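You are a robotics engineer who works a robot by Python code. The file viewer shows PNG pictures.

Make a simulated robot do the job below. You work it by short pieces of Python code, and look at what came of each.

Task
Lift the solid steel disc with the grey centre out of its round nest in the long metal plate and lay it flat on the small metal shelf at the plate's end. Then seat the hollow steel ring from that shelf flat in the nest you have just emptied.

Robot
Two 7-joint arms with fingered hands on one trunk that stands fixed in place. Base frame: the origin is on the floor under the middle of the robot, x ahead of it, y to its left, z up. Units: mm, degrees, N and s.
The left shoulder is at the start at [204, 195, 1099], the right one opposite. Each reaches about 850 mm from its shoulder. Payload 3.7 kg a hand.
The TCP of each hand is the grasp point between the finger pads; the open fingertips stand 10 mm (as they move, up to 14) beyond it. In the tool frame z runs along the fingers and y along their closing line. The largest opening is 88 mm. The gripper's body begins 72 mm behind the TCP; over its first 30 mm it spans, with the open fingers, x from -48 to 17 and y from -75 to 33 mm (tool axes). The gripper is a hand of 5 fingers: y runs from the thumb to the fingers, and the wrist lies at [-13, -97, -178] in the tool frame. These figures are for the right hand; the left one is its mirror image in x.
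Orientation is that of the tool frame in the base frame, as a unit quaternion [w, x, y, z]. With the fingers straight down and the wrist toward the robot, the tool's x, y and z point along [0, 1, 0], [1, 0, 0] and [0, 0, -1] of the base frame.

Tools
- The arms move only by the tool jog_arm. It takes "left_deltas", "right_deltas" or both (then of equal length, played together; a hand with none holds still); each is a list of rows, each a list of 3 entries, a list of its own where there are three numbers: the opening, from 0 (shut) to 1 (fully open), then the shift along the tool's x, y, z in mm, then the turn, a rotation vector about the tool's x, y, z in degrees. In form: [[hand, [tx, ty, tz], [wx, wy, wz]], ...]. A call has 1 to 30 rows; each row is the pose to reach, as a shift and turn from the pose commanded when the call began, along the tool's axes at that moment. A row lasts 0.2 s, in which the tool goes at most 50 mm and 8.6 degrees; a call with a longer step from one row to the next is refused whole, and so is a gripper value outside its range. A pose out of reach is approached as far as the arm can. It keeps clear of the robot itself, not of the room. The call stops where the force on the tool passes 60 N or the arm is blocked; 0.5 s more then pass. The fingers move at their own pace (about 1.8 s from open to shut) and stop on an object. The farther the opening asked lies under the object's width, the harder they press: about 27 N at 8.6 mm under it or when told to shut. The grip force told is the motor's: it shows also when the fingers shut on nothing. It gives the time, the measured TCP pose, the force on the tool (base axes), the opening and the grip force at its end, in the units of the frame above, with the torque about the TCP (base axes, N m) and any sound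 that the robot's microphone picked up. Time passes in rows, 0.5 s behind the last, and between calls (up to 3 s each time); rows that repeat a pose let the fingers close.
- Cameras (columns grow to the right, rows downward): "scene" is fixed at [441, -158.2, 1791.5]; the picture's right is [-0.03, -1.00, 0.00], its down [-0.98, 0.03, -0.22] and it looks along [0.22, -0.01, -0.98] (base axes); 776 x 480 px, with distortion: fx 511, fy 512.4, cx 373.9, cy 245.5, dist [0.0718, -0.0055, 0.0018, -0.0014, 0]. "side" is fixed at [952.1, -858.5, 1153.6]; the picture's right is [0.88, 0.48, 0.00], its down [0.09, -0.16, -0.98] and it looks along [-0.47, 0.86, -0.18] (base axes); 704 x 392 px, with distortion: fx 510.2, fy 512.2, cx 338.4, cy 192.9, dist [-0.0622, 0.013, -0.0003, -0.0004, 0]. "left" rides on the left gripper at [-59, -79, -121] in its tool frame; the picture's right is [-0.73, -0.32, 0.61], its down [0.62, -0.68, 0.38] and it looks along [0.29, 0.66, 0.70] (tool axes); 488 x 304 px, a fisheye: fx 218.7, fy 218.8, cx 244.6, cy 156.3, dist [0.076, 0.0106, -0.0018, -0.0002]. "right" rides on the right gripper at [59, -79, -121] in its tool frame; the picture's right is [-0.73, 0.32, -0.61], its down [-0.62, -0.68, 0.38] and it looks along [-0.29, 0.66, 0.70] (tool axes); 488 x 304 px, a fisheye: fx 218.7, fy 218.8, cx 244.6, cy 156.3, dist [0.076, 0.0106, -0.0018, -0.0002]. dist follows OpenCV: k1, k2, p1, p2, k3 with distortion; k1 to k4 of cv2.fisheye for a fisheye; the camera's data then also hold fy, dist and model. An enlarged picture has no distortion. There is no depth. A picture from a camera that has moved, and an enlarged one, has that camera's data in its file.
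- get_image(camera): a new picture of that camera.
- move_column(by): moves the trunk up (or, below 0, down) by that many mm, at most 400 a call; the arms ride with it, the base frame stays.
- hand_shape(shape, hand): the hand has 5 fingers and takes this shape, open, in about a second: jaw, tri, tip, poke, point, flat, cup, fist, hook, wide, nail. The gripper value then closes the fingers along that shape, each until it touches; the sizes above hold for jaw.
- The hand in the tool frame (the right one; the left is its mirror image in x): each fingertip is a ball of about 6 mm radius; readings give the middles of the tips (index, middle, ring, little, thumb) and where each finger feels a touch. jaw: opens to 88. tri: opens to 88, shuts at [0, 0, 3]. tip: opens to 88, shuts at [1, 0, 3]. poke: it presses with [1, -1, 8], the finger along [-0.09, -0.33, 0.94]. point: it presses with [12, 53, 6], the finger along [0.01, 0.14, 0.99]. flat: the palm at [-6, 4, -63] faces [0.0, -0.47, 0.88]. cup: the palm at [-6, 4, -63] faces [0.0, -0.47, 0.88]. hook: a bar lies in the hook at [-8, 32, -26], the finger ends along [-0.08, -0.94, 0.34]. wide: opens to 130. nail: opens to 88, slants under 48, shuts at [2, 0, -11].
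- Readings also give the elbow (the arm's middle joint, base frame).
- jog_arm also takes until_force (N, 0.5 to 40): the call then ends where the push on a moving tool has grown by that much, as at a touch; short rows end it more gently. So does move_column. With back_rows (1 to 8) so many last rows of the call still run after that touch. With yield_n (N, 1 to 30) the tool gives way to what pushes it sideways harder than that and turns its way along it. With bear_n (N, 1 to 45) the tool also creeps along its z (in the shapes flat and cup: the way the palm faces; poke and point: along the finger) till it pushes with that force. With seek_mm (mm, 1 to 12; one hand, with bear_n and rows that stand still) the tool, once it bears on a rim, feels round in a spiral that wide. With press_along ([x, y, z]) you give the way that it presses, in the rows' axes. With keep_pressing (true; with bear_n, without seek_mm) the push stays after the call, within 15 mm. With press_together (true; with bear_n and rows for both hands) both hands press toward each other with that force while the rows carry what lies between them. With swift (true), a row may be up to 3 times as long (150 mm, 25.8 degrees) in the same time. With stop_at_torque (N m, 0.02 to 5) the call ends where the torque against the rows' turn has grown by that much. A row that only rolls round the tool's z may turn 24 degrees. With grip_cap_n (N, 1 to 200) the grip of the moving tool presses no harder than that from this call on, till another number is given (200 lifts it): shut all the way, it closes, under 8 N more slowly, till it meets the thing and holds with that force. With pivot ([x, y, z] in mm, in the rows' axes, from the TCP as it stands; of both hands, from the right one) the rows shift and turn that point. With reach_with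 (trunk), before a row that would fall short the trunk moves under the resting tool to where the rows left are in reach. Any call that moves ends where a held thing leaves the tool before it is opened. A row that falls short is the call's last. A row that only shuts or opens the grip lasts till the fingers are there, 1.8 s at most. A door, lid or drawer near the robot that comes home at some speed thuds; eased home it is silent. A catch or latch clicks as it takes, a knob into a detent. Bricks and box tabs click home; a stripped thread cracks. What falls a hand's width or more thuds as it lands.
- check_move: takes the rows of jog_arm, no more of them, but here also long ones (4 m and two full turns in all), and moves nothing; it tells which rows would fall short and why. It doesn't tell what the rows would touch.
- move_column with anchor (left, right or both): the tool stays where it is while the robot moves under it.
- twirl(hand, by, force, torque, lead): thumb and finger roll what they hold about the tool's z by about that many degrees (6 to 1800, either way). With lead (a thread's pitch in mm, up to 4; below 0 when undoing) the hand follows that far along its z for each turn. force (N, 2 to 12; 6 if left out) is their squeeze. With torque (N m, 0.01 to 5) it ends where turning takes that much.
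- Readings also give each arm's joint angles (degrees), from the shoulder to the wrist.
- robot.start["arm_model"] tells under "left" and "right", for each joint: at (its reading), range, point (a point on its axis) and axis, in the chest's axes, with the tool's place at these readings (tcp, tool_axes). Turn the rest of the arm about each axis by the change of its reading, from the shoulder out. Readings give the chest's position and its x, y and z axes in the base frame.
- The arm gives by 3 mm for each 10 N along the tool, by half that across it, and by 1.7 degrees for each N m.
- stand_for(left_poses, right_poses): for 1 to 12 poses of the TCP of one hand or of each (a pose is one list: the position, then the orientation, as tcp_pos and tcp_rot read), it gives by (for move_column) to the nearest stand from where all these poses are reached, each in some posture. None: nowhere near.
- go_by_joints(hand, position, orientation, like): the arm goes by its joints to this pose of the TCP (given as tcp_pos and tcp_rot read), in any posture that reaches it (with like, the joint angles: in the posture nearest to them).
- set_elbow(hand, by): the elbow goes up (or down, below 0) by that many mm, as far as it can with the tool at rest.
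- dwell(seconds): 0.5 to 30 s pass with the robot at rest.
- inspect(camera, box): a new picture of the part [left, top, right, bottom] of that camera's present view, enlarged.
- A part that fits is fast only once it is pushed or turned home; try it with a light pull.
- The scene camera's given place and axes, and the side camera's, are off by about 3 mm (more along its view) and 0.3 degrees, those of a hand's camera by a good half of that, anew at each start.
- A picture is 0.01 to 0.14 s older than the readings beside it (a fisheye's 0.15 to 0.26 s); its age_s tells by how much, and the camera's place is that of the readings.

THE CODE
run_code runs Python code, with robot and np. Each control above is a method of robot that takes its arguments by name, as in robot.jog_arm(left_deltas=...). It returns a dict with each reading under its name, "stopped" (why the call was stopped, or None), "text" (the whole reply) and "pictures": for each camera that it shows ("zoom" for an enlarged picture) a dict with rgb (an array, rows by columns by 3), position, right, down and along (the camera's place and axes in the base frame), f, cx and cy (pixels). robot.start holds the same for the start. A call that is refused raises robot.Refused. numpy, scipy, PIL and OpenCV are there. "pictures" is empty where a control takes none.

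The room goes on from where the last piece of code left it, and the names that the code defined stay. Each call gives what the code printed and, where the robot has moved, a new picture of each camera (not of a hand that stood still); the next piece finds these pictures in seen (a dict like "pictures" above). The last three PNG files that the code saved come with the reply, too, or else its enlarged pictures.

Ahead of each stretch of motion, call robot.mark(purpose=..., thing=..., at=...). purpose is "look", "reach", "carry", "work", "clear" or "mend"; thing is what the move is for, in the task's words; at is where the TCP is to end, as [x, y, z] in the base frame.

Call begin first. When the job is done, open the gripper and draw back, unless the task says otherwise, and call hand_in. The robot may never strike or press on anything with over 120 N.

Request:
begin()

```text
The code runs in /workdir/runs/start0.
clock: 0.0
left_tcp_pos: [585.7, 49.7, 1180.6]
left_tcp_rot: [0.0, 0.707, 0.707, -0.001]
left_ft_force: [-0.9, -0.1, -0.1]
left_torque: [0.03, -0.02, -0.03]
left_opening: 87.3
left_grasp_force: 0.0
left_shape: jaw
left_fingertips: [[-5.5, 48.5, 1.4], [9.1, 50.0, 2.4], [23.3, 50.7, -0.4], [35.4, 47.3, -16.2], [-0.4, -50.0, 1.8]]
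left_joint angles: [138.4, 28.3, -59.5, 112.4, 80.3, -115.2, 77.1]
left_elbow: [488.7, 330.6, 1203.2]
right_tcp_pos: [478.5, -357.6, 1101.1]
right_tcp_rot: [0.0, 0.707, 0.707, 0.0]
right_ft_force: [-0.2, 0.6, -0.5]
right_torque: [0.0, 0.04, 0.0]
right_opening: 87.5
right_grasp_force: 0.1
right_shape: jaw
right_fingertips: [[5.3, 48.9, 2.3], [-8.7, 50.3, 2.5], [-22.5, 49.9, 0.7], [-35.8, 48.0, -15.3], [-0.4, -50.2, 1.5]]
right_joint angles: [75.9, 127.4, -22.2, 133.8, 111.7, -56.9, 27.3]
right_elbow: [88.5, -466.3, 1253.9]
trunk travel left (down, up): [-125.0, 290.0]
chest position: [187.2, 0.1, 1110.8]
chest axes: [[0.8521, -0.0002, -0.5235], [0.0002, 1.0, 0.0], [0.5235, -0.0001, 0.8521]]
at 0 s; pictures: scene, right, left, side
```

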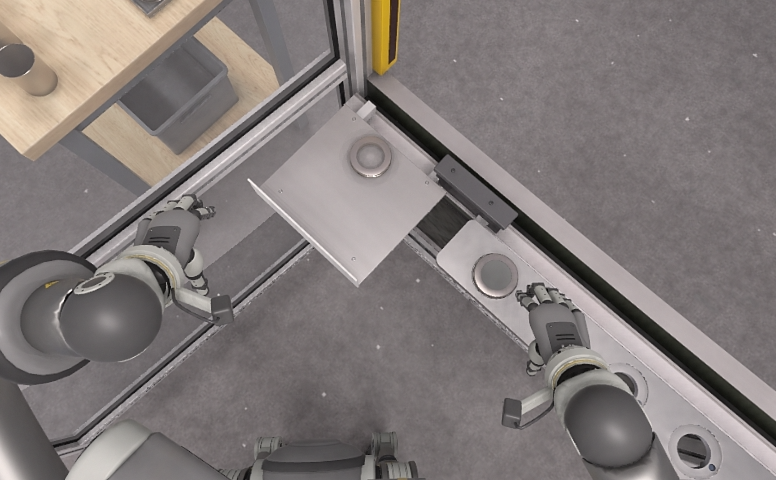

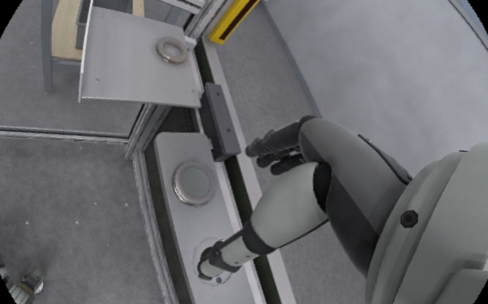

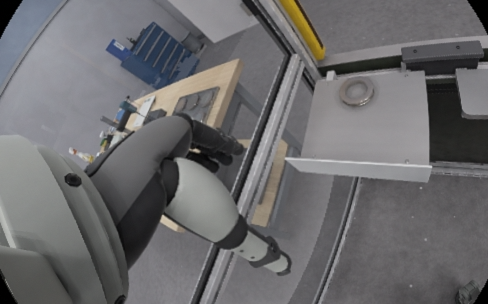

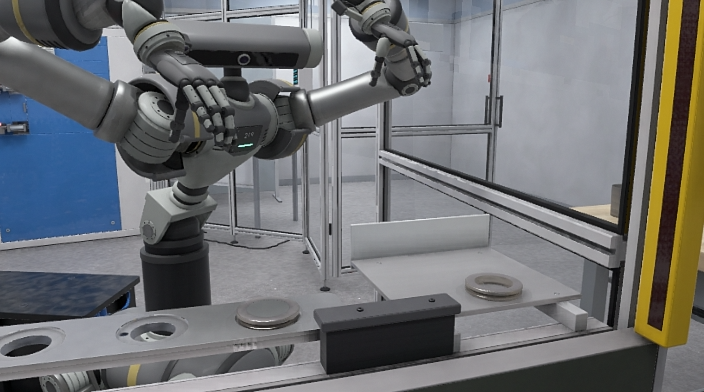

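```python
print(robot.start.keys())
for k,v in robot.start['pictures'].items():
    print(k,{a:(b if a!='rgb' else b.shape) for a,b in v.items()})
print(robot.start['arm_model'])
z1=robot.inspect(camera='scene',box=[440,225,560,325])
z2=robot.inspect(camera='scene',box=[320,110,420,200])
z3=robot.inspect(camera='side',box=[200,270,330,350])
print({a:(b if a!='rgb' else b.shape) for a,b in z1['pictures']['zoom'].items()})
```

```text
dict_keys(['stopped', 'text', 'clock', 'left_tcp_pos', 'left_tcp_rot', 'left_ft_force', 'left_torque', 'left_opening', 'left_grasp_force', 'left_shape', 'left_fingertips', 'left_joint angles', 'left_elbow', 'right_tcp_pos', 'right_tcp_rot', 'right_ft_force', 'right_torque', 'right_opening', 'right_grasp_force', 'right_shape', 'right_fingertips', 'right_joint angles', 'right_elbow', 'trunk travel left (down, up)', 'chest position', 'chest axes', 'pictures', 'arm_model'])
scene {'position': array([ 441. , -158.2, 1791.5]), 'right': array([-0.0299, -0.9996,  0.    ]), 'down': array([-0.976 ,  0.0292, -0.2158]), 'along': array([ 0.2158, -0.0064, -0.9764]), 'f': 511.0, 'cx': 373.9, 'cy': 245.5, 'fy': 512.4, 'dist': array([ 0.0718, -0.0055,  0.0018, -0.0014,  0.    ]), 'model': 'radial', 'age_s': 0.026, 'rgb': (480, 776, 3)}
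right {'position': array([ 398.1, -298.8, 1222.8]), 'right': array([ 0.3212, -0.7254,  0.6087]), 'down': array([-0.6816, -0.6233, -0.3832]), 'along': array([ 0.6574, -0.2919, -0.6948]), 'f': 218.7, 'cx': 244.6, 'cy': 156.3, 'fy': 218.8, 'dist': array([ 0.076 ,  0.0106, -0.0018, -0.0002]), 'model': 'fisheye', 'age_s': 0.162, 'rgb': (304, 488, 3)}
left {'position': array([ 505.3,   -7. , 1302.5]), 'right': array([-0.3247, -0.7249, -0.6076]), 'down': array([-0.6806,  0.6251, -0.3821]), 'along': array([ 0.6567,  0.2895, -0.6964]), 'f': 218.7, 'cx': 244.6, 'cy': 156.3, 'fy': 218.8, 'dist': array([ 0.076 ,  0.0106, -0.0018, -0.0002]), 'model': 'fisheye', 'age_s': 0.215, 'rgb': (304, 488, 3)}
side {'position': array([ 952.1, -858.5, 1153.6]), 'right': array([0.8787, 0.4774, 0.    ]), 'down': array([ 0.0871, -0.1603, -0.9832]), 'along': array([-0.4694,  0.8639, -0.1824]), 'f': 510.2, 'cx': 338.4, 'cy': 192.9, 'fy': 512.2, 'dist': array([-0.0622,  0.013 , -0.0003, -0.0004,  0.    ]), 'model': 'radial', 'age_s': 0.028, 'rgb': (392, 704, 3)}
{'left': {'at': [138.37, 28.34, -59.51, 112.37, 80.28, -115.17, 77.08], 'range': [[-66.0, 170.0], [-23.0, 147.0], [-147.0, 147.0], [2.0, 144.0], [-164.0, 164.0], [-115.0, 115.0], [-172.0, 172.0]], 'point': [[20.0, 125.0, 0.0], [20.0, 195.0, 0.0], [78.4, 242.4, 65.7], [211.4, 330.2, 238.2], [194.7, 248.0, 297.6], [127.4, 63.7, 369.5], [178.6, 63.7, 349.4]], 'axis': [[0.0, -1.0, 0.0], [-0.7475, 0.0, 0.6643], [-0.5847, -0.4746, -0.6579], [0.8041, -0.4466, -0.3924], [0.322, 0.882, -0.344], [-0.3568, -0.2235, -0.9071], [-0.9306, 0.0003, 0.366]], 'slides': [False, False, False, False, False, False, False], 'tcp': [303.0, 51.1, 268.6], 'tool_axes': [[0.0003, 1.0, -0.0001], [0.8524, -0.0003, 0.523], [0.523, -0.0002, -0.8524]]}, 'right': {'at': [75.89,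 127.37, -22.23, 133.75, 111.73, -56.87, 27.31], 'range': [[-66.0, 170.0], [-23.0, 147.0], [-147.0, 147.0], [2.0, 144.0], [-164.0, 164.0], [-115.0, 115.0], [-172.0, 172.0]], 'point': [[20.0, -125.0, 0.0], [20.0, -195.0, 0.0], [-38.8, -274.4, 14.8], [-160.4, -466.4, 74.0], [-85.7, -450.6, 142.8], [77.4, -370.5, 245.8], [128.6, -370.5, 225.7]], 'axis': [[0.0, -1.0, 0.0], [-0.2438, 0.0, -0.9698], [-0.5886, -0.7947, 0.148], [-0.6212, 0.5619, 0.5462], [0.7807, 0.3838, 0.4932], [0.1673, -0.8888, 0.4267], [0.9309, -0.0001, -0.3653]], 'slides': [False, False, False, False, False, False, False], 'tcp': [253.1, -357.9, 145.0], 'tool_axes': [[0.0003, 1.0, 0.0004], [0.852, -0.0004, 0.5236], [0.5236, 0.0002, -0.852]]}}
{'position': array([ 441. , -158.2, 1791.5]), 'right': array([-0.0299, -0.9996,  0.    ]), 'down': array([-0.976 ,  0.0292, -0.2158]), 'along': array([ 0.2158, -0.0064, -0.9764]), 'f': 2472.6, 'cx': -218.5, 'cy': 98.7, 'age_s': 0.026, 'rgb': (481, 776, 3)}
at 0 s; pictures: 002_zoom.png, 003_zoom.png, 004_zoom.png
```

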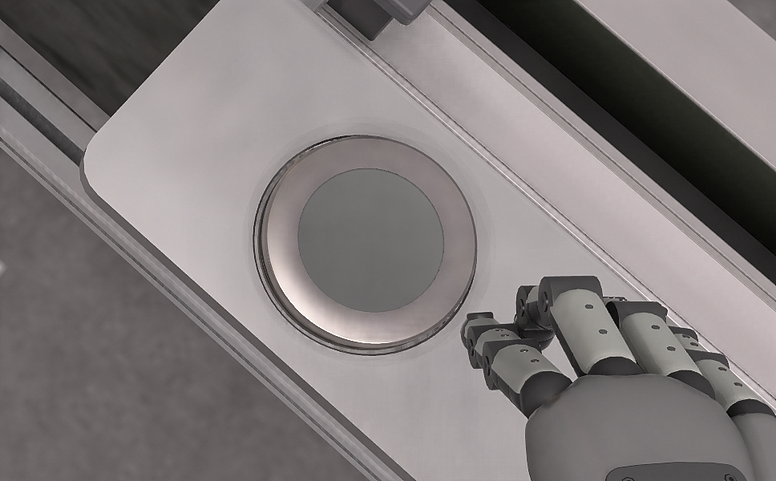

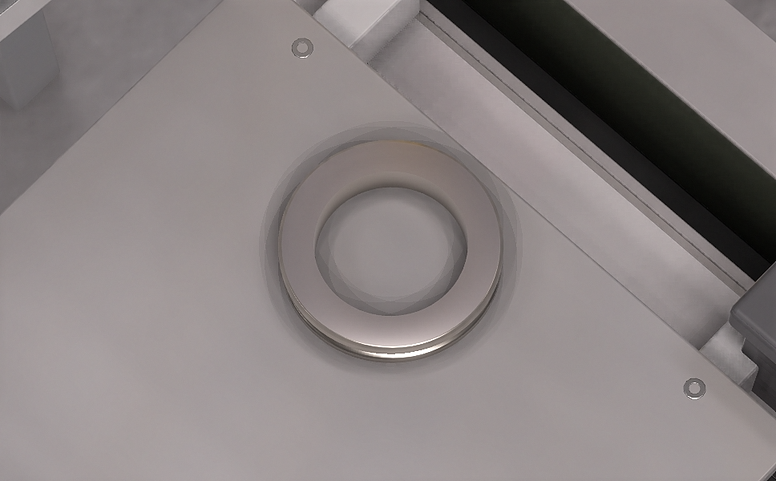

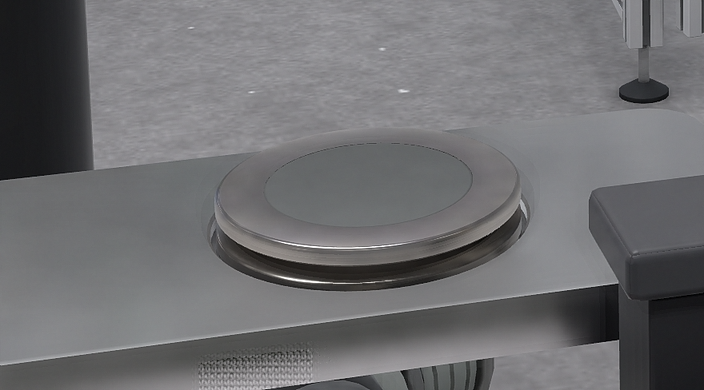

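```python
z4=robot.inspect(camera='side',box=[440,255,550,320])
z5=robot.inspect(camera='side',box=[0,295,200,385])
z6=robot.inspect(camera='scene',box=[600,350,760,480])
```

```text
at 0 s; pictures: 005_zoom.png, 006_zoom.png, 007_zoom.png
```

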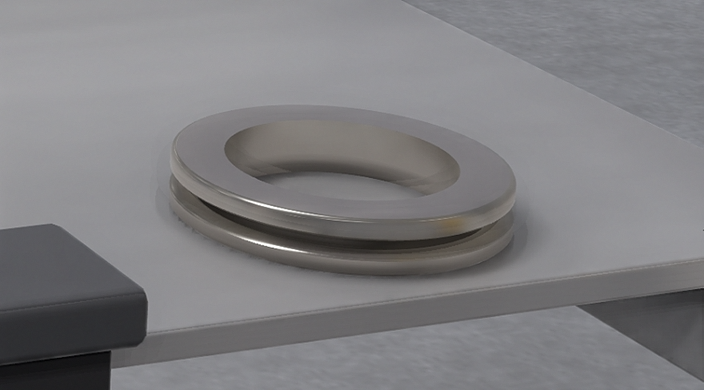

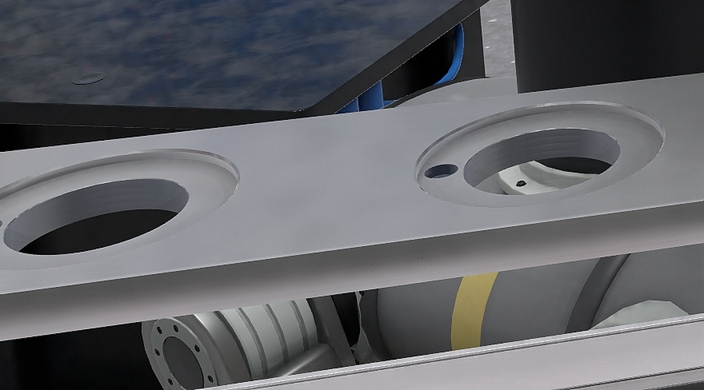

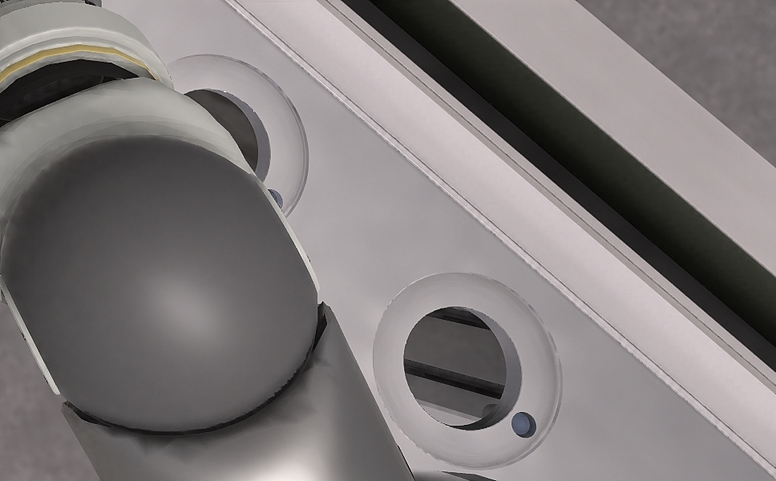

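```python
z7=robot.inspect(camera='right',box=[150,140,250,230])
z8=robot.inspect(camera='left',box=[290,50,450,190])
z9=robot.inspect(camera='side',box=[330,190,640,380])
```

```text
at 0 s; pictures: 008_zoom.png, 009_zoom.png, 010_zoom.png
```

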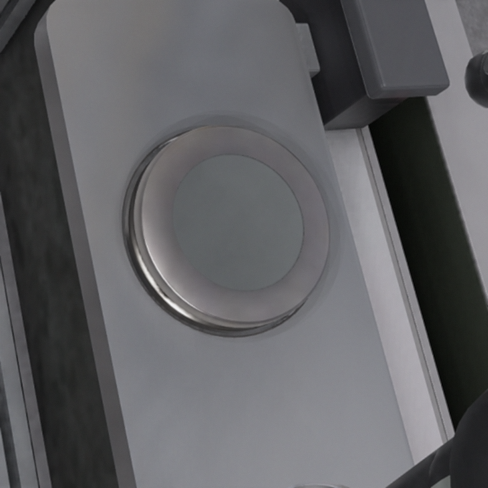

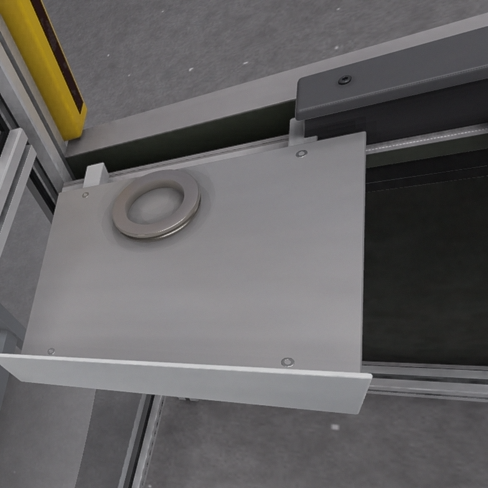

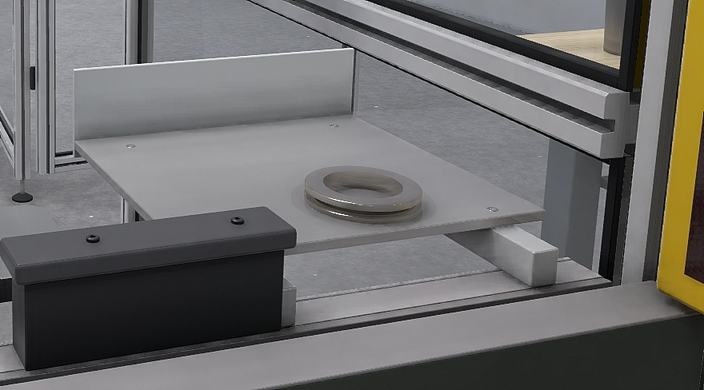

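```python
import cv2
from PIL import Image, ImageDraw
from scipy.optimize import least_squares
from scipy.spatial.transform import Rotation as Rot
Z={i:globals()['z%d'%i]['pictures']['zoom'] for i in range(1,10)}
def ray(c,u,v):
    if 'dist' in c and c.get('model'):
        K=np.array([[c['f'],0,c['cx']],[0,c['fy'],c['cy']],[0,0,1.]])
        p=np.array([[[u,v]]],float)
        if c['model']=='fisheye': x,y=cv2.fisheye.undistortPoints(p,K,np.array(c['dist'],float))[0,0]
        else: x,y=cv2.undistortPoints(p,K,np.array(c['dist'],float))[0,0]
    else:
        x,y=(u-c['cx'])/c['f'],(v-c['cy'])/c['f']
    d=np.array(c['right'])*x+np.array(c['down'])*y+np.array(c['along'])
    return np.array(c['position'],float),d/np.linalg.norm(d)
def proj(c,P):
    P=np.atleast_2d(P)-np.array(c['position'])
    X=np.stack([P@c['right'],P@c['down'],P@c['along']],1)
    if 'dist' in c and c.get('model'):
        K=np.array([[c['f'],0,c['cx']],[0,c['fy'],c['cy']],[0,0,1.]])
        if c['model']=='fisheye':
            return cv2.fisheye.projectPoints(X[None],np.zeros(3),np.zeros(3),K,np.array(c['dist'],float))[0][0]
        return cv2.projectPoints(X,np.zeros(3),np.zeros(3),K,np.array(c['dist'],float))[0][:,0]
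    return np.stack([X[:,0]/X[:,2]*c['f']+c['cx'],X[:,1]/X[:,2]*c['f']+c['cy']],1)
def tri(*obs):
    A=np.zeros((3,3));b=np.zeros(3);rs=[]
    for c,u,v in obs:
        o,d=ray(c,u,v);M=np.eye(3)-np.outer(d,d);A+=M;b+=M@o;rs.append((o,M))
    P=np.linalg.solve(A,b)
    return P.round(1),[round(float(np.linalg.norm(M@(P-o))),1) for o,M in rs]
def onz(c,u,v,z):
    o,d=ray(c,u,v);return o+d*(z-o[2])/d[2]
for i in Z: print(i,Z[i]['f'],Z[i]['cx'],Z[i]['cy'],Z[i]['rgb'].shape,Z[i]['along'])
print('disc',tri((Z[1],371,240),(Z[3],370,185)),tri((Z[1],371,240),(Z[7],238,222)),tri((Z[3],370,185),(Z[7],238,222)),tri((Z[1],371,240),(Z[3],370,185),(Z[7],238,222)))
print('ring',tri((Z[2],391,244),(Z[4],342,160)),tri((Z[2],391,244),(Z[8],155,203)),tri((Z[2],391,244),(Z[4],342,160),(Z[8],155,203)))
print('screws',tri((Z[2],302,48),(Z[9],493,209),(Z[8],85,195)),tri((Z[2],694,388),(Z[8],301,153)))
```

```text
1 2472.6 -218.5 98.7 (481, 776, 3) [ 0.2158 -0.0064 -0.9764]
2 2750.9 408.8 724.9 (481, 776, 3) [ 0.2158 -0.0064 -0.9764]
3 2452.7 708.1 -370.1 (390, 704, 3) [-0.4694  0.8639 -0.1824]
4 2997.1 -578.5 -365.0 (390, 704, 3) [-0.4694  0.8639 -0.1824]
5 1705.0 1169.6 -307.1 (390, 704, 3) [-0.4694  0.8639 -0.1824]
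6 1928.4 -705.0 -377.0 (481, 776, 3) [ 0.2158 -0.0064 -0.9764]
7 987.8 463.0 102.2 (488, 488, 3) [ 0.6574 -0.2919 -0.6948]
8 440.1 -93.1 349.9 (488, 488, 3) [ 0.6567  0.2895 -0.6964]
9 1021.7 49.2 5.7 (390, 704, 3) [-0.4694  0.8639 -0.1824]
disc (array([ 583.7, -375.4,  895.3]), [5.1, 5.1]) (array([ 577.3, -373. ,  909. ]), [2.0, 2.0]) (array([ 586.5, -373.2,  894.7]), [1.6, 1.6]) (array([ 584. , -374.9,  895.5]), [5.7, 4.6, 1.1])
ring (array([ 815.3, -161.1,  898.9]), [6.4, 6.4]) (array([ 817.1, -158.9,  890. ]), [6.1, 6.1]) (array([ 816. , -157.1,  897.1]), [8.5, 5.3, 4.4])
screws (array([ 898.2, -127.3,  884.6]), [9.4, 5.2, 5.2]) (array([ 767.5, -265. ,  874.5]), [6.2, 6.2])
at 0 s; pictures: none, as the robot has not moved
```

```python
def zoom(cam,box):
    return robot.inspect(camera=cam,box=box)['pictures']['zoom']
Z[10]=zoom('scene',[240,90,530,290])
Z[11]=zoom('right',[70,0,250,170])
Z[12]=zoom('left',[385,30,488,130])
```

```text
at 0 s; pictures: 011_zoom.png, 012_zoom.png, 013_zoom.png
```

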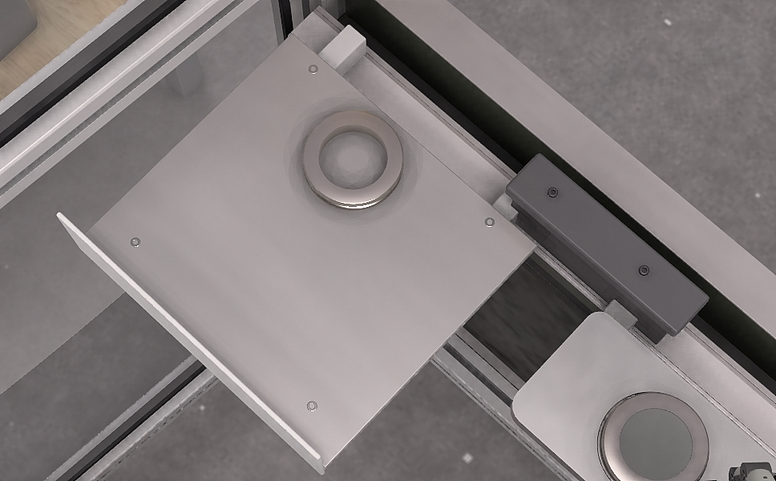

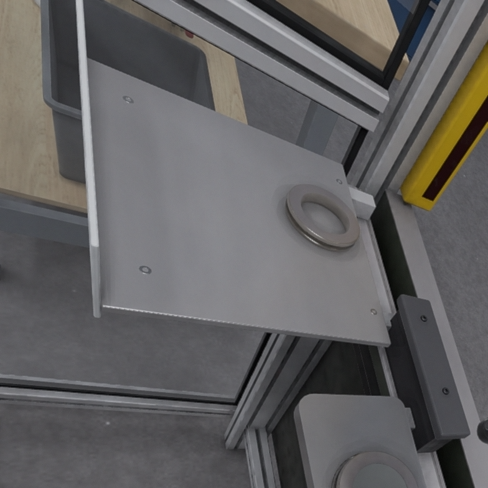

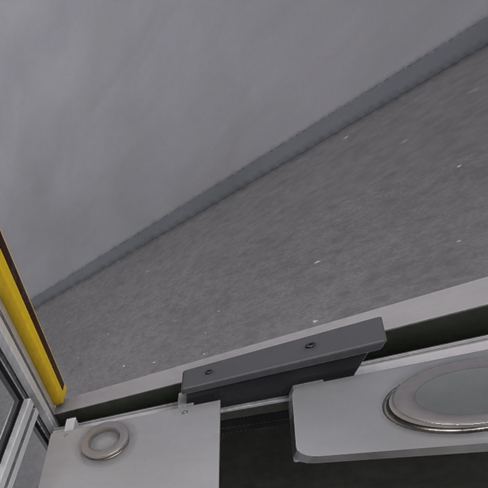

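```python
camof={1:'scene',2:'scene',6:'scene',10:'scene',3:'side',4:'side',5:'side',9:'side',7:'right',11:'right',8:'left',12:'left'}
OBS={'A':[(10,313,69),(2,302,48),(9,493,209),(8,85,195),(11,339,181)],
'B':[(10,489.5,222),(2,694,388),(8,301,153),(11,373.5,311.5)],
'C':[(10,135,241.5),(9,334,125),(8,51,351),(11,128.5,99.5)],
'D':[(10,312,406),(9,130,146),(8,287,362),(11,145.5,270)],
'E':[(10,552.5,192),(9,237,220),(8,345,80),(11,423.5,318),(12,208.5,372)],
'F':[(10,644,270),(9,93,238),(11,445,391),(12,310,345.5)],
'disc':[(1,371,240),(3,370,184),(7,238,222)],
'ring':[(2,391,244),(4,342,159),(8,155,202),(11,323,215)],
'dot2':[(5,441,171),(6,274,198)]}
cams=['scene','side','right','left']
def adj(c,e):
    R=Rot.from_rotvec(np.radians(e[3:])).as_matrix()
    d=dict(c);d['position']=np.array(c['position'])+e[:3]
    for k in('right','down','along'): d[k]=R@np.array(c[k])
    return d
names=[n for n in OBS if n!='dot2']
P0=np.array([tri(*[(Z[i],u,v) for i,u,v in OBS[n]])[0] for n in names])
def res(x):
    E=x[:24].reshape(4,6);P=x[24:].reshape(-1,3);r=[]
    for n,p in zip(names,P):
        for i,u,v in OBS[n]:
            c=adj(Z[i],E[cams.index(camof[i])])
            r+=list((proj(c,p)[0]-[u,v])/(1.0 if len(n)==1 else 2))
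    for k,cn in enumerate(cams):
        s=1 if k<2 else .55
        r+=list(E[k,:3]/(3*s))+list(E[k,3:]/(.3*s))
    zs=P[:4,2]; r+=list((zs-zs.mean())/.3); r.append((P[4,2]-P[5,2])/.3)
    return np.array(r)
sol=least_squares(res,np.r_[np.zeros(24),P0.ravel()])
E=sol.x[:24].reshape(4,6);PP=dict(zip(names,sol.x[24:].reshape(-1,3)))
print(E.round(2));print({k:v.round(1) for k,v in PP.items()});print(sol.fun.round(1))
cov=np.linalg.inv(sol.jac.T@sol.jac);print(np.sqrt(np.diag(cov))[24:].reshape(-1,3).round(1))
ZA={i:adj(Z[i],E[cams.index(camof[i])]) for i in Z}
```

```text
[[ 0.15  1.69  3.59  0.37 -0.44 -0.11]
 [-0.64  0.35 -1.58 -0.23  0.02 -0.03]
 [ 0.77  1.14 -0.73  0.06  0.05  0.01]
 [-0.62 -1.76  0.12 -0.17  0.06  0.04]]
{'A': array([ 901.8, -126.5,  882.6]), 'B': array([ 767.6, -260.7,  882.7]), 'C': array([760.7,  15.1, 882.7]), 'D': array([ 626.2, -119.3,  882.6]), 'E': array([ 777.4, -305.8,  915.8]), 'F': array([ 713.9, -369.4,  915.8]), 'disc': array([ 587.1, -372.9,  891.9]), 'ring': array([ 819.7, -156.2,  895.6])}
[-0.  -0.1 -0.2 -0.4 -0.5 -0.2  0.3 -0.1 -0.1  0.6 -0.  -0.1  0.2 -0.1
 -0.1  0.5 -0.3  0.  -0.1  0.2  0.4  0.3  0.4  0.1 -0.  -0.  -0.2  0.1
  0.7 -0.4  0.6 -0.2 -0.1 -0.1  0.3  0.6  0.4 -0.1 -0.3 -0.1 -0.4  0.4
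  0.1 -0.4  0.1  0.4  0.2 -0.  -0.1 -0.1 -0.1 -0.4 -0.1  0.  -0.4  0.1
  0.1 -0.6 -0.2 -0.1 -0.4  0.2 -0.8  0.   1.3 -0.4  0.1  0.6  1.2  1.2
 -1.5 -0.4 -0.2  0.1 -0.5 -0.8  0.1 -0.1  0.5  0.7 -0.4  0.3  0.3  0.1
 -0.4 -1.1  0.1 -1.   0.4  0.2 -0.1  0.1  0.2 -0.2  0. ]
[[2.  1.6 2.2]
 [1.7 1.4 2.2]
 [1.8 1.8 2.2]
 [1.4 1.4 2.2]
 [1.6 1.4 1.9]
 [1.6 1.5 1.9]
 [1.5 1.5 2.1]
 [1.8 1.5 2.1]]
at 0 s; pictures: none, as the robot has not moved
```

```python
def circ(c,r,n=120):
    t=np.linspace(0,2*np.pi,n);return np.c_[c[0]+r*np.cos(t),c[1]+r*np.sin(t),np.full(n,c[2])]
def fitc(obs,x0,fix={}):
    # obs: list of (cam,[(u,v)..]); horizontal circle
    def f(x):
        x=x.copy()
        r=[]
        for c,pts in obs:
            for u,v in pts:
                p=onz(c,u,v,x[2]);o,d=ray(c,u,v)
                q=proj(c,circ(x[:3],x[3],1440)); dd=np.hypot(q[:,0]-u,q[:,1]-v).min()
                r.append(dd*np.sign(np.hypot(*(p[:2]-x[:2]))-x[3]))
        for k,vv in fix.items(): r.append((x[k]-vv)*100)
        return np.array(r)
    s=least_squares(f,np.array(x0,float),diff_step=1e-4);return s.x.round(2),s.fun.round(1)
def overlay(c,circs,s=2,crop=None):
    im=Image.fromarray(c['rgb'].astype('uint8'));im=im.resize((im.width*s,im.height*s),Image.LANCZOS);d=ImageDraw.Draw(im)
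    for (cc,r,col) in circs:
        for u,v in proj(c,circ(cc,r,90)):
            u=(u+.5)*s;v=(v+.5)*s;d.ellipse([u-1,v-1,u+1,v+1],fill=col)
    if crop: im=im.crop([a*s for a in crop])
    return im
print('grey',fitc([(ZA[1],[(298,240),(444,241),(368,168),(373,312)]),(ZA[3],[(266,194),(473,176),(380,143),(360,226)]),(ZA[7],[(173,220),(303,226),(235,155),(242,289)])],[587,-373,892,27]))
print('ring in',fitc([(ZA[2],[(315,245),(467,245),(391,171),(391,316)]),(ZA[4],[(225,149),(460,171),(320,119),(365,201)])],[819,-156,896,27]))
print('nest3',fitc([(ZA[6],[(373,360),(562,380),(460,272),(475,468)]),(ZA[5],[(240,178),(170,149),(120,254)])],[300,-660,882,41]))
print('nest2',fitc([(ZA[6],[(215,54),(308,150),(290,212),(175,63)]),(ZA[5],[(415,174),(665,134),(580,101),(500,208)])],[450,-510,882,41]))
print('nest1',fitc([(ZA[1],[(252,243),(365,355)]),(ZA[3],[(208,232),(350,291),(529,215)]),(ZA[7],[(123,220),(232,336)])],[587,-373,882,41]))
print('dot2',tri((ZA[5],441,171),(ZA[6],274,198)))
```

```text
grey (array([ 587.5 , -373.05,  892.53,   26.75]), array([ 1. , -0.3,  0.2,  1.1, -0.3,  0.1, -0.5, -0.4, -0.8,  1.2, -1. ,
       -0.3]))
ring in (array([ 819.78, -156.38,  895.89,   26.85]), array([-0.8, -0.9,  0.7,  0.5, -0. , -0.2,  0.9,  0.9]))
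nest3 (array([ 356.58, -613.29,  883.23,   89.94]), array([-74.4,  66.1, -67. ,  64.9,  26.2, -19.7, -17.2]))
nest2 (array([ 300.5 , -420.13,  880.9 ,  197.39]), array([ 12.3,  27.3, -17.9, -21.9, -19.7,  24.9, -39.5,  35.5]))
nest1 (array([ 587.31, -373.13,  882.38,   41.48]), array([ 2.3,  0.3,  0.2,  0.1, -0.5, -1.7,  0.1]))
dot2 (array([ 415.5, -531.5,  899.2]), [64.7, 64.7])
at 0 s; pictures: none, as the robot has not moved
```

```python
print('nest3',fitc([(ZA[6],[(215,54),(308,150),(290,212),(175,63)]),(ZA[5],[(240,178),(170,149),(120,254)])],[370,-590,882,41]))
print('nest4',fitc([(ZA[6],[(373,360),(562,380),(460,272),(475,468)])],[270,-690,882.5,41],fix={2:882.5}))
print('nest2',fitc([(ZA[5],[(415,174),(665,134),(580,101),(500,208)])],[480,-480,882,41],fix={2:882.5}))
D0=np.array([587.4,-373.1,892.5]);R0=np.array([819.8,-156.4,895.9])
def dz(p,d): return np.array(p)+[0,0,d]
a=overlay(ZA[3],[(D0,26.8,'red'),(dz(D0,-1),38.5,'lime'),(dz(D0,-4.5),38.5,'cyan'),(dz(D0,-10),41.5,'yellow')],crop=[180,100,560,310],s=3)
b=overlay(ZA[4],[(R0,26.8,'red'),(dz(R0,-1),38.5,'lime'),(dz(R0,-4.5),38.5,'cyan'),(dz(R0,-13),38.5,'yellow')],crop=[150,80,530,290],s=3)
a.save('a.png');b.save('b.png')
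overlay(ZA[1],[(D0,26.8,'red'),(dz(D0,-1),38.5,'lime'),(dz(D0,-10),41.5,'yellow')],crop=[230,110,510,380],s=3).save('c.png')
```

```text
nest3 (array([ 390.99, -568.92,  882.17,   41.44]), array([ 0.9,  0.4, -0.3, -2.2,  0.9, -0.1,  0.2]))
nest4 (array([ 292.98, -666.85,  882.5 ,   41.27]), array([ 0.4,  0.5, -0.5, -0.4, -0. ]))
nest2 (array([ 489.86, -471.44,  882.5 ,   41.39]), array([-0.2, -0.2,  0.5,  0.4, -0. ]))
at 0 s; pictures: a.png, b.png, c.png
```

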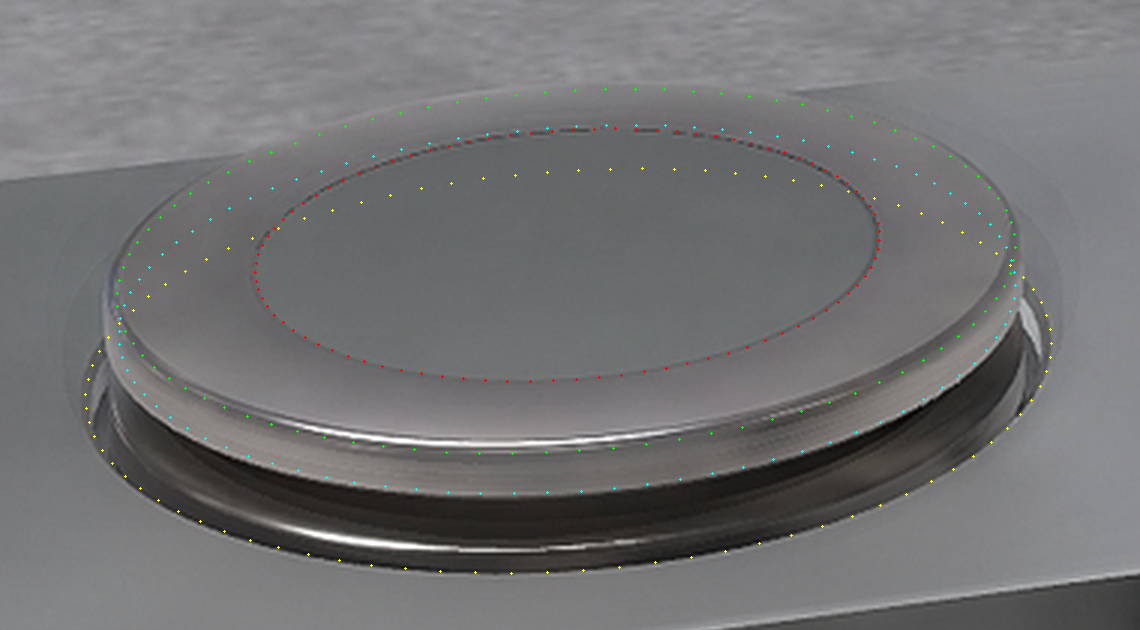

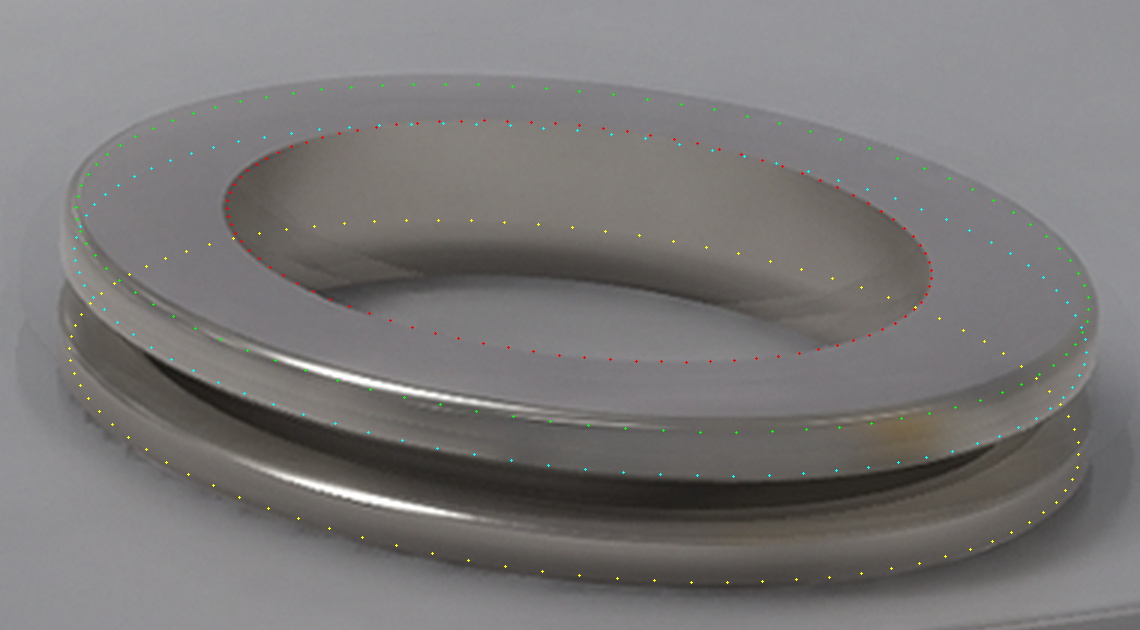

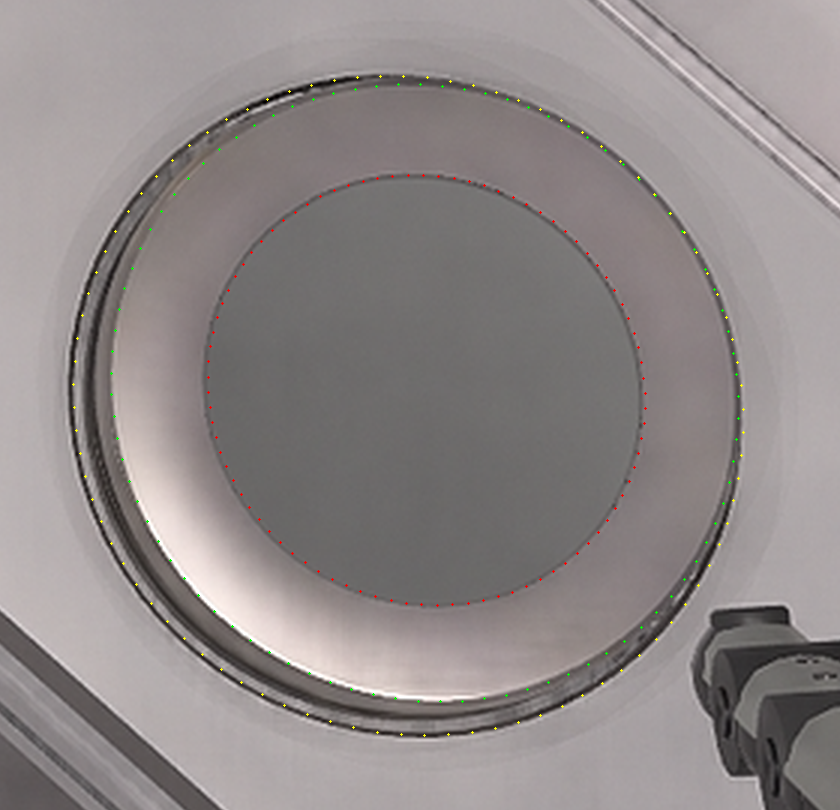

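```python
def uv(p): return np.array([(p[0]+p[1])/2**.5,(p[0]-p[1])/2**.5,p[2]]).round(1)
for n,(u,v) in {'shelf far':(293,36),'shelf right':(536,245),'shelf near':(325,466),'shelf left':(89,232),'plate a':(600,310),'plate b':(510,408)}.items(): print(n,uv(onz(ZA[10],u,v,882.6)))
print('wall top',uv(tri((ZA[10],59,214),(ZA[9],354,49))[0]),uv(tri((ZA[10],322,470),(ZA[9],74,70))[0]))
for u,v in [(540,153),(505,190),(675,336),(710,298)]: print('block',uv(onz(ZA[10],u,v,914)))
print(uv(D0),uv(R0))
def q2R(q): return Rot.from_quat([q[1],q[2],q[3],q[0]]).as_matrix()
RD=np.array([[0,1,0],[1,0,0],[0,0,-1.]])
state=dict(robot.start)
def rows_for(poses,p0,R0_):
    out=[]
    for g,p,R in poses:
        out.append([float(g),[float(a) for a in R0_.T@(np.array(p)-p0)],[float(a) for a in np.degrees(Rot.from_matrix(R0_.T@R).as_rotvec())]])
    return out
p0=np.array(state['right_tcp_pos']);Rc=q2R(state['right_tcp_rot'])
way=[[587,-370,940],[587,-370,887],[587,-370,990],[684,-137,990],[684,-137,889],[684,-137,940],[820,-153,940],[820,-153,888],[820,-153,960],[587,-370,960],[587,-370,887]]
print(robot.check_move(right_deltas=rows_for([(1,p,RD) for p in way],p0,Rc))['text'])
```

```text
shelf far [580.1 737.  882.6]
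shelf right [319.6 737.7 882.6]
shelf near [320.  500.9 882.6]
shelf left [580.6 508.5 882.6]
plate a [249.4 731.9 882.6]
plate b [248.8 627.8 882.6]
wall top [582.7 497.9 942. ] [315.9 493.6 941.1]
block [362.  784.2 914. ]
block [361.5 743.7 914. ]
block [194.6 743.8 914. ]
block [194.4 783.7 914. ]
[151.5 679.2 892.5] [469.1 690.3 895.9]
every row is in reach
right fingertips at the last pose, as now bent (base frame): [[636.0, -365.0, 885.0], [637.0, -379.0, 884.0], [637.0, -393.0, 887.0], [635.0, -406.0, 903.0], [537.0, -370.0, 886.0]]
at 0 s; pictures: scene, side
```

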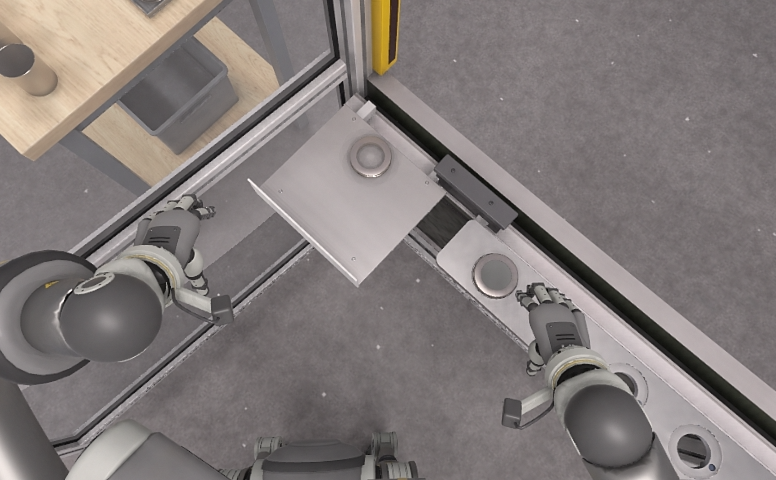

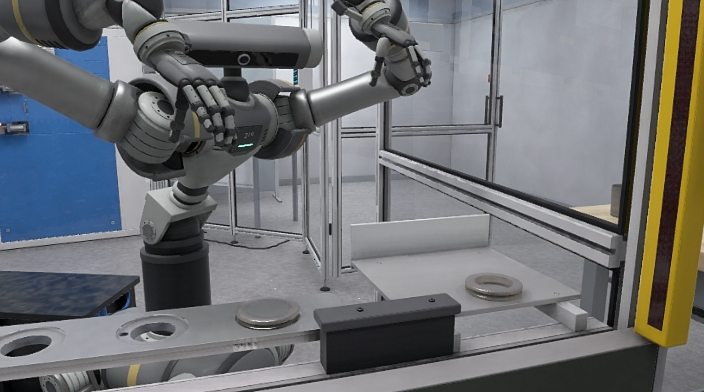

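```python
from scipy.interpolate import PchipInterpolator
def cur(): return np.array(state['right_tcp_pos']),q2R(state['right_tcp_rot'])
def smooth(pts,n,rad=25):
    # rounded polyline, eased timing
    pts=[np.array(p,float) for p in pts];path=[pts[0]]
    for a,b,c in zip(pts,pts[1:],pts[2:]):
        r=min(rad,np.linalg.norm(b-a)*.5,np.linalg.norm(c-b)*.5)
        s=b+(a-b)/np.linalg.norm(a-b)*r;e=b+(c-b)/np.linalg.norm(c-b)*r
        for t in np.linspace(0,1,12): path.append((1-t)**2*s+2*t*(1-t)*b+t*t*e)
    path.append(pts[-1]);path=np.array(path)
    L=np.r_[0,np.cumsum(np.linalg.norm(np.diff(path,axis=0),axis=1))]
    t=np.arange(1,n+1)/n;s=(1-np.cos(np.pi*t))/2*L[-1]
    return np.stack([np.interp(s,L,path[:,k]) for k in range(3)],1)
def show(r):
    print('stopped:',r['stopped'],'clock',r['clock'])
    for k in r:
        if k.startswith('right_') or 'sound' in k: print(' ',k,r[k])
def go(pts,n,g,R=RD,rad=25,base=None,**kw):
    global state
    p0,Rc=cur()
    if base is not None: p0,Rc=np.array(base,float),R
    P=smooth([p0]+list(pts),n,rad)
    G=g if hasattr(g,'__len__') else [g]*n
    state=robot.jog_arm(right_deltas=rows_for([(gg,p,R) for gg,p in zip(G,P)],p0,Rc),**kw)
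    print(state['text']);return state
robot.mark(purpose='reach',thing='solid steel disc with the grey centre',at=[587.4,-370,892])
go([[587.4,-370,985],[587.4,-370,925]],10,1,rad=50)
Z[13]=zoom('right',[160,130,330,290])
Z[14]=zoom('side',[200,240,330,350])
```

```text
clock: 2.4
left_tcp_pos: [585.7, 49.6, 1180.6]
left_tcp_rot: [0.0, 0.707, 0.707, -0.001]
left_ft_force: [0.6, 0.5, 0.6]
left_torque: [-0.01, 0.03, -0.07]
left_opening: 87.3
left_grasp_force: 0.0
left_shape: jaw
left_fingertips: [[-5.5, 48.5, 1.4], [9.1, 50.0, 2.4], [23.3, 50.7, -0.4], [35.4, 47.3, -16.2], [-0.4, -50.0, 1.8]]
left_joint angles: [138.4, 28.3, -59.5, 112.4, 80.3, -115.2, 77.1]
left_elbow: [488.7, 330.6, 1203.2]
right_tcp_pos: [589.9, -368.6, 924.9]
right_tcp_rot: [0.0, 0.708, 0.707, 0.001]
right_ft_force: [0.8, 0.8, -0.3]
right_torque: [0.02, 0.0, -0.02]
right_opening: 87.7
right_grasp_force: 0.0
right_shape: jaw
right_fingertips: [[5.3, 48.9, 2.3], [-8.7, 50.3, 2.5], [-22.5, 49.9, 0.7], [-35.8, 48.0, -15.3], [-0.4, -50.2, 1.5]]
right_joint angles: [36.2, 104.9, -13.1, 126.2, 70.2, -45.7, 47.0]
right_elbow: [225.3, -518.8, 1178.6]
right joints allow a turn about the tool's z of: [150.0, -200.0]
trunk travel left (down, up): [-125.0, 290.0]
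chest position: [187.3, -0.0, 1110.8]
chest axes: [[0.8521, 0.0, -0.5234], [0.0, 1.0, 0.0001], [0.5234, -0.0001, 0.8521]]
at 2 s; pictures: scene, right, side, 017_zoom.png, 018_zoom.png
```

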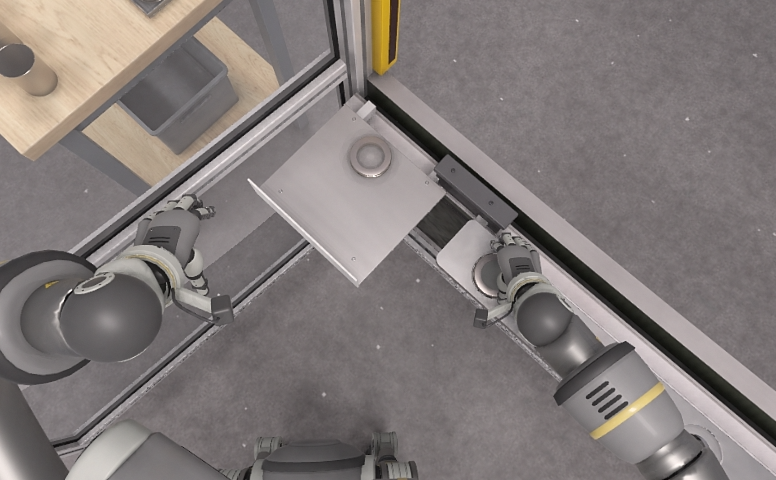

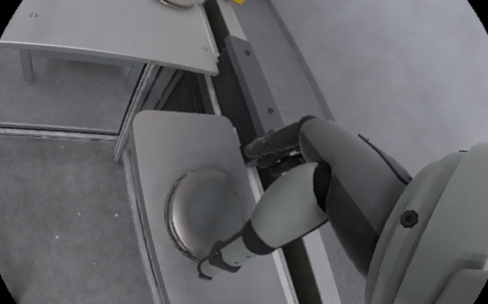

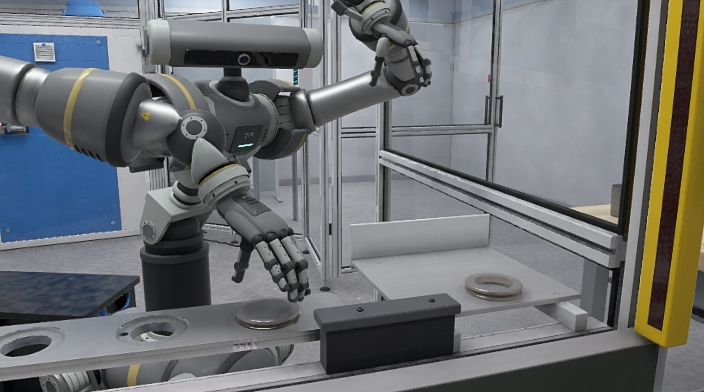

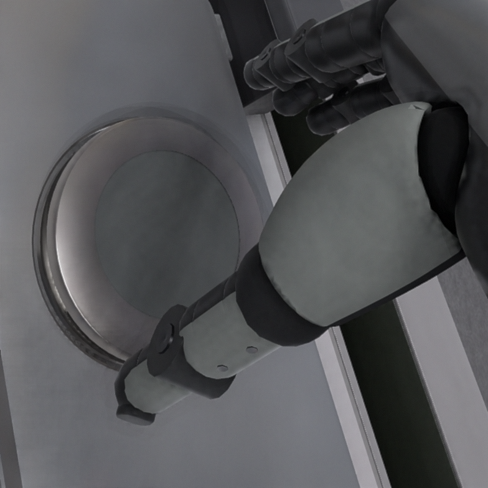

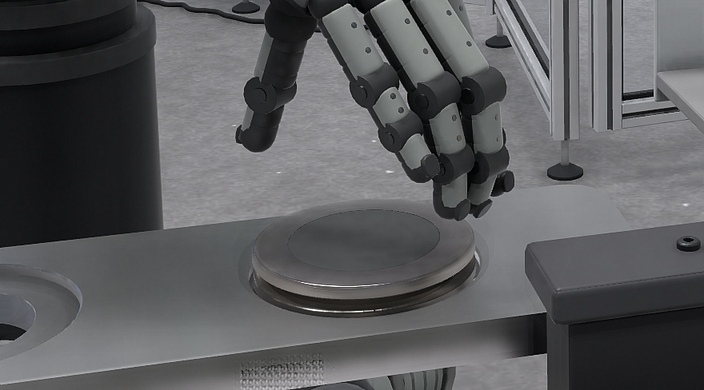

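```python
r=robot.get_image(camera='right');print(r['text'][:900]);print(r.keys())
print(Z[13]['position'],Z[13]['along'],r['pictures']['right']['position'])
camof[13]='right';camof[14]='side'
for i in(13,14): ZA[i]=adj(Z[i],E[cams.index(camof[i])])
def tips(s=None):
    s=s or state
    return np.array(s['right_tcp_pos'])+np.array(s['right_fingertips'])@q2R(s['right_tcp_rot']).T
def drawtips(im,c,s,T,off=(0,0)):
    d=ImageDraw.Draw(im)
    for t in T:
        u,v=proj(c,t)[0];rr=6*c['f']/((t-c['position'])@c['along'])*s
        u=(u+.5-off[0])*s;v=(v+.5-off[1])*s
        d.ellipse([u-rr,v-rr,u+rr,v+rr],outline='magenta')
    return im
cs=[(D0,26.8,'red'),(dz(D0,-1),39.4,'lime'),(dz(D0,-10),41.4,'yellow')]
drawtips(overlay(ZA[13],cs,s=2),ZA[13],2,tips()).save('a.png')
drawtips(overlay(ZA[14],cs,s=2),ZA[14],2,tips()).save('b.png')
```

```text
taken
dict_keys(['stopped', 'text', 'taken', 'pictures'])
[ 511.5 -310.7 1046.2] [ 0.6575 -0.2898 -0.6955] [ 511.5 -310.7 1046.2]
at 2 s; pictures: a.png, b.png
```

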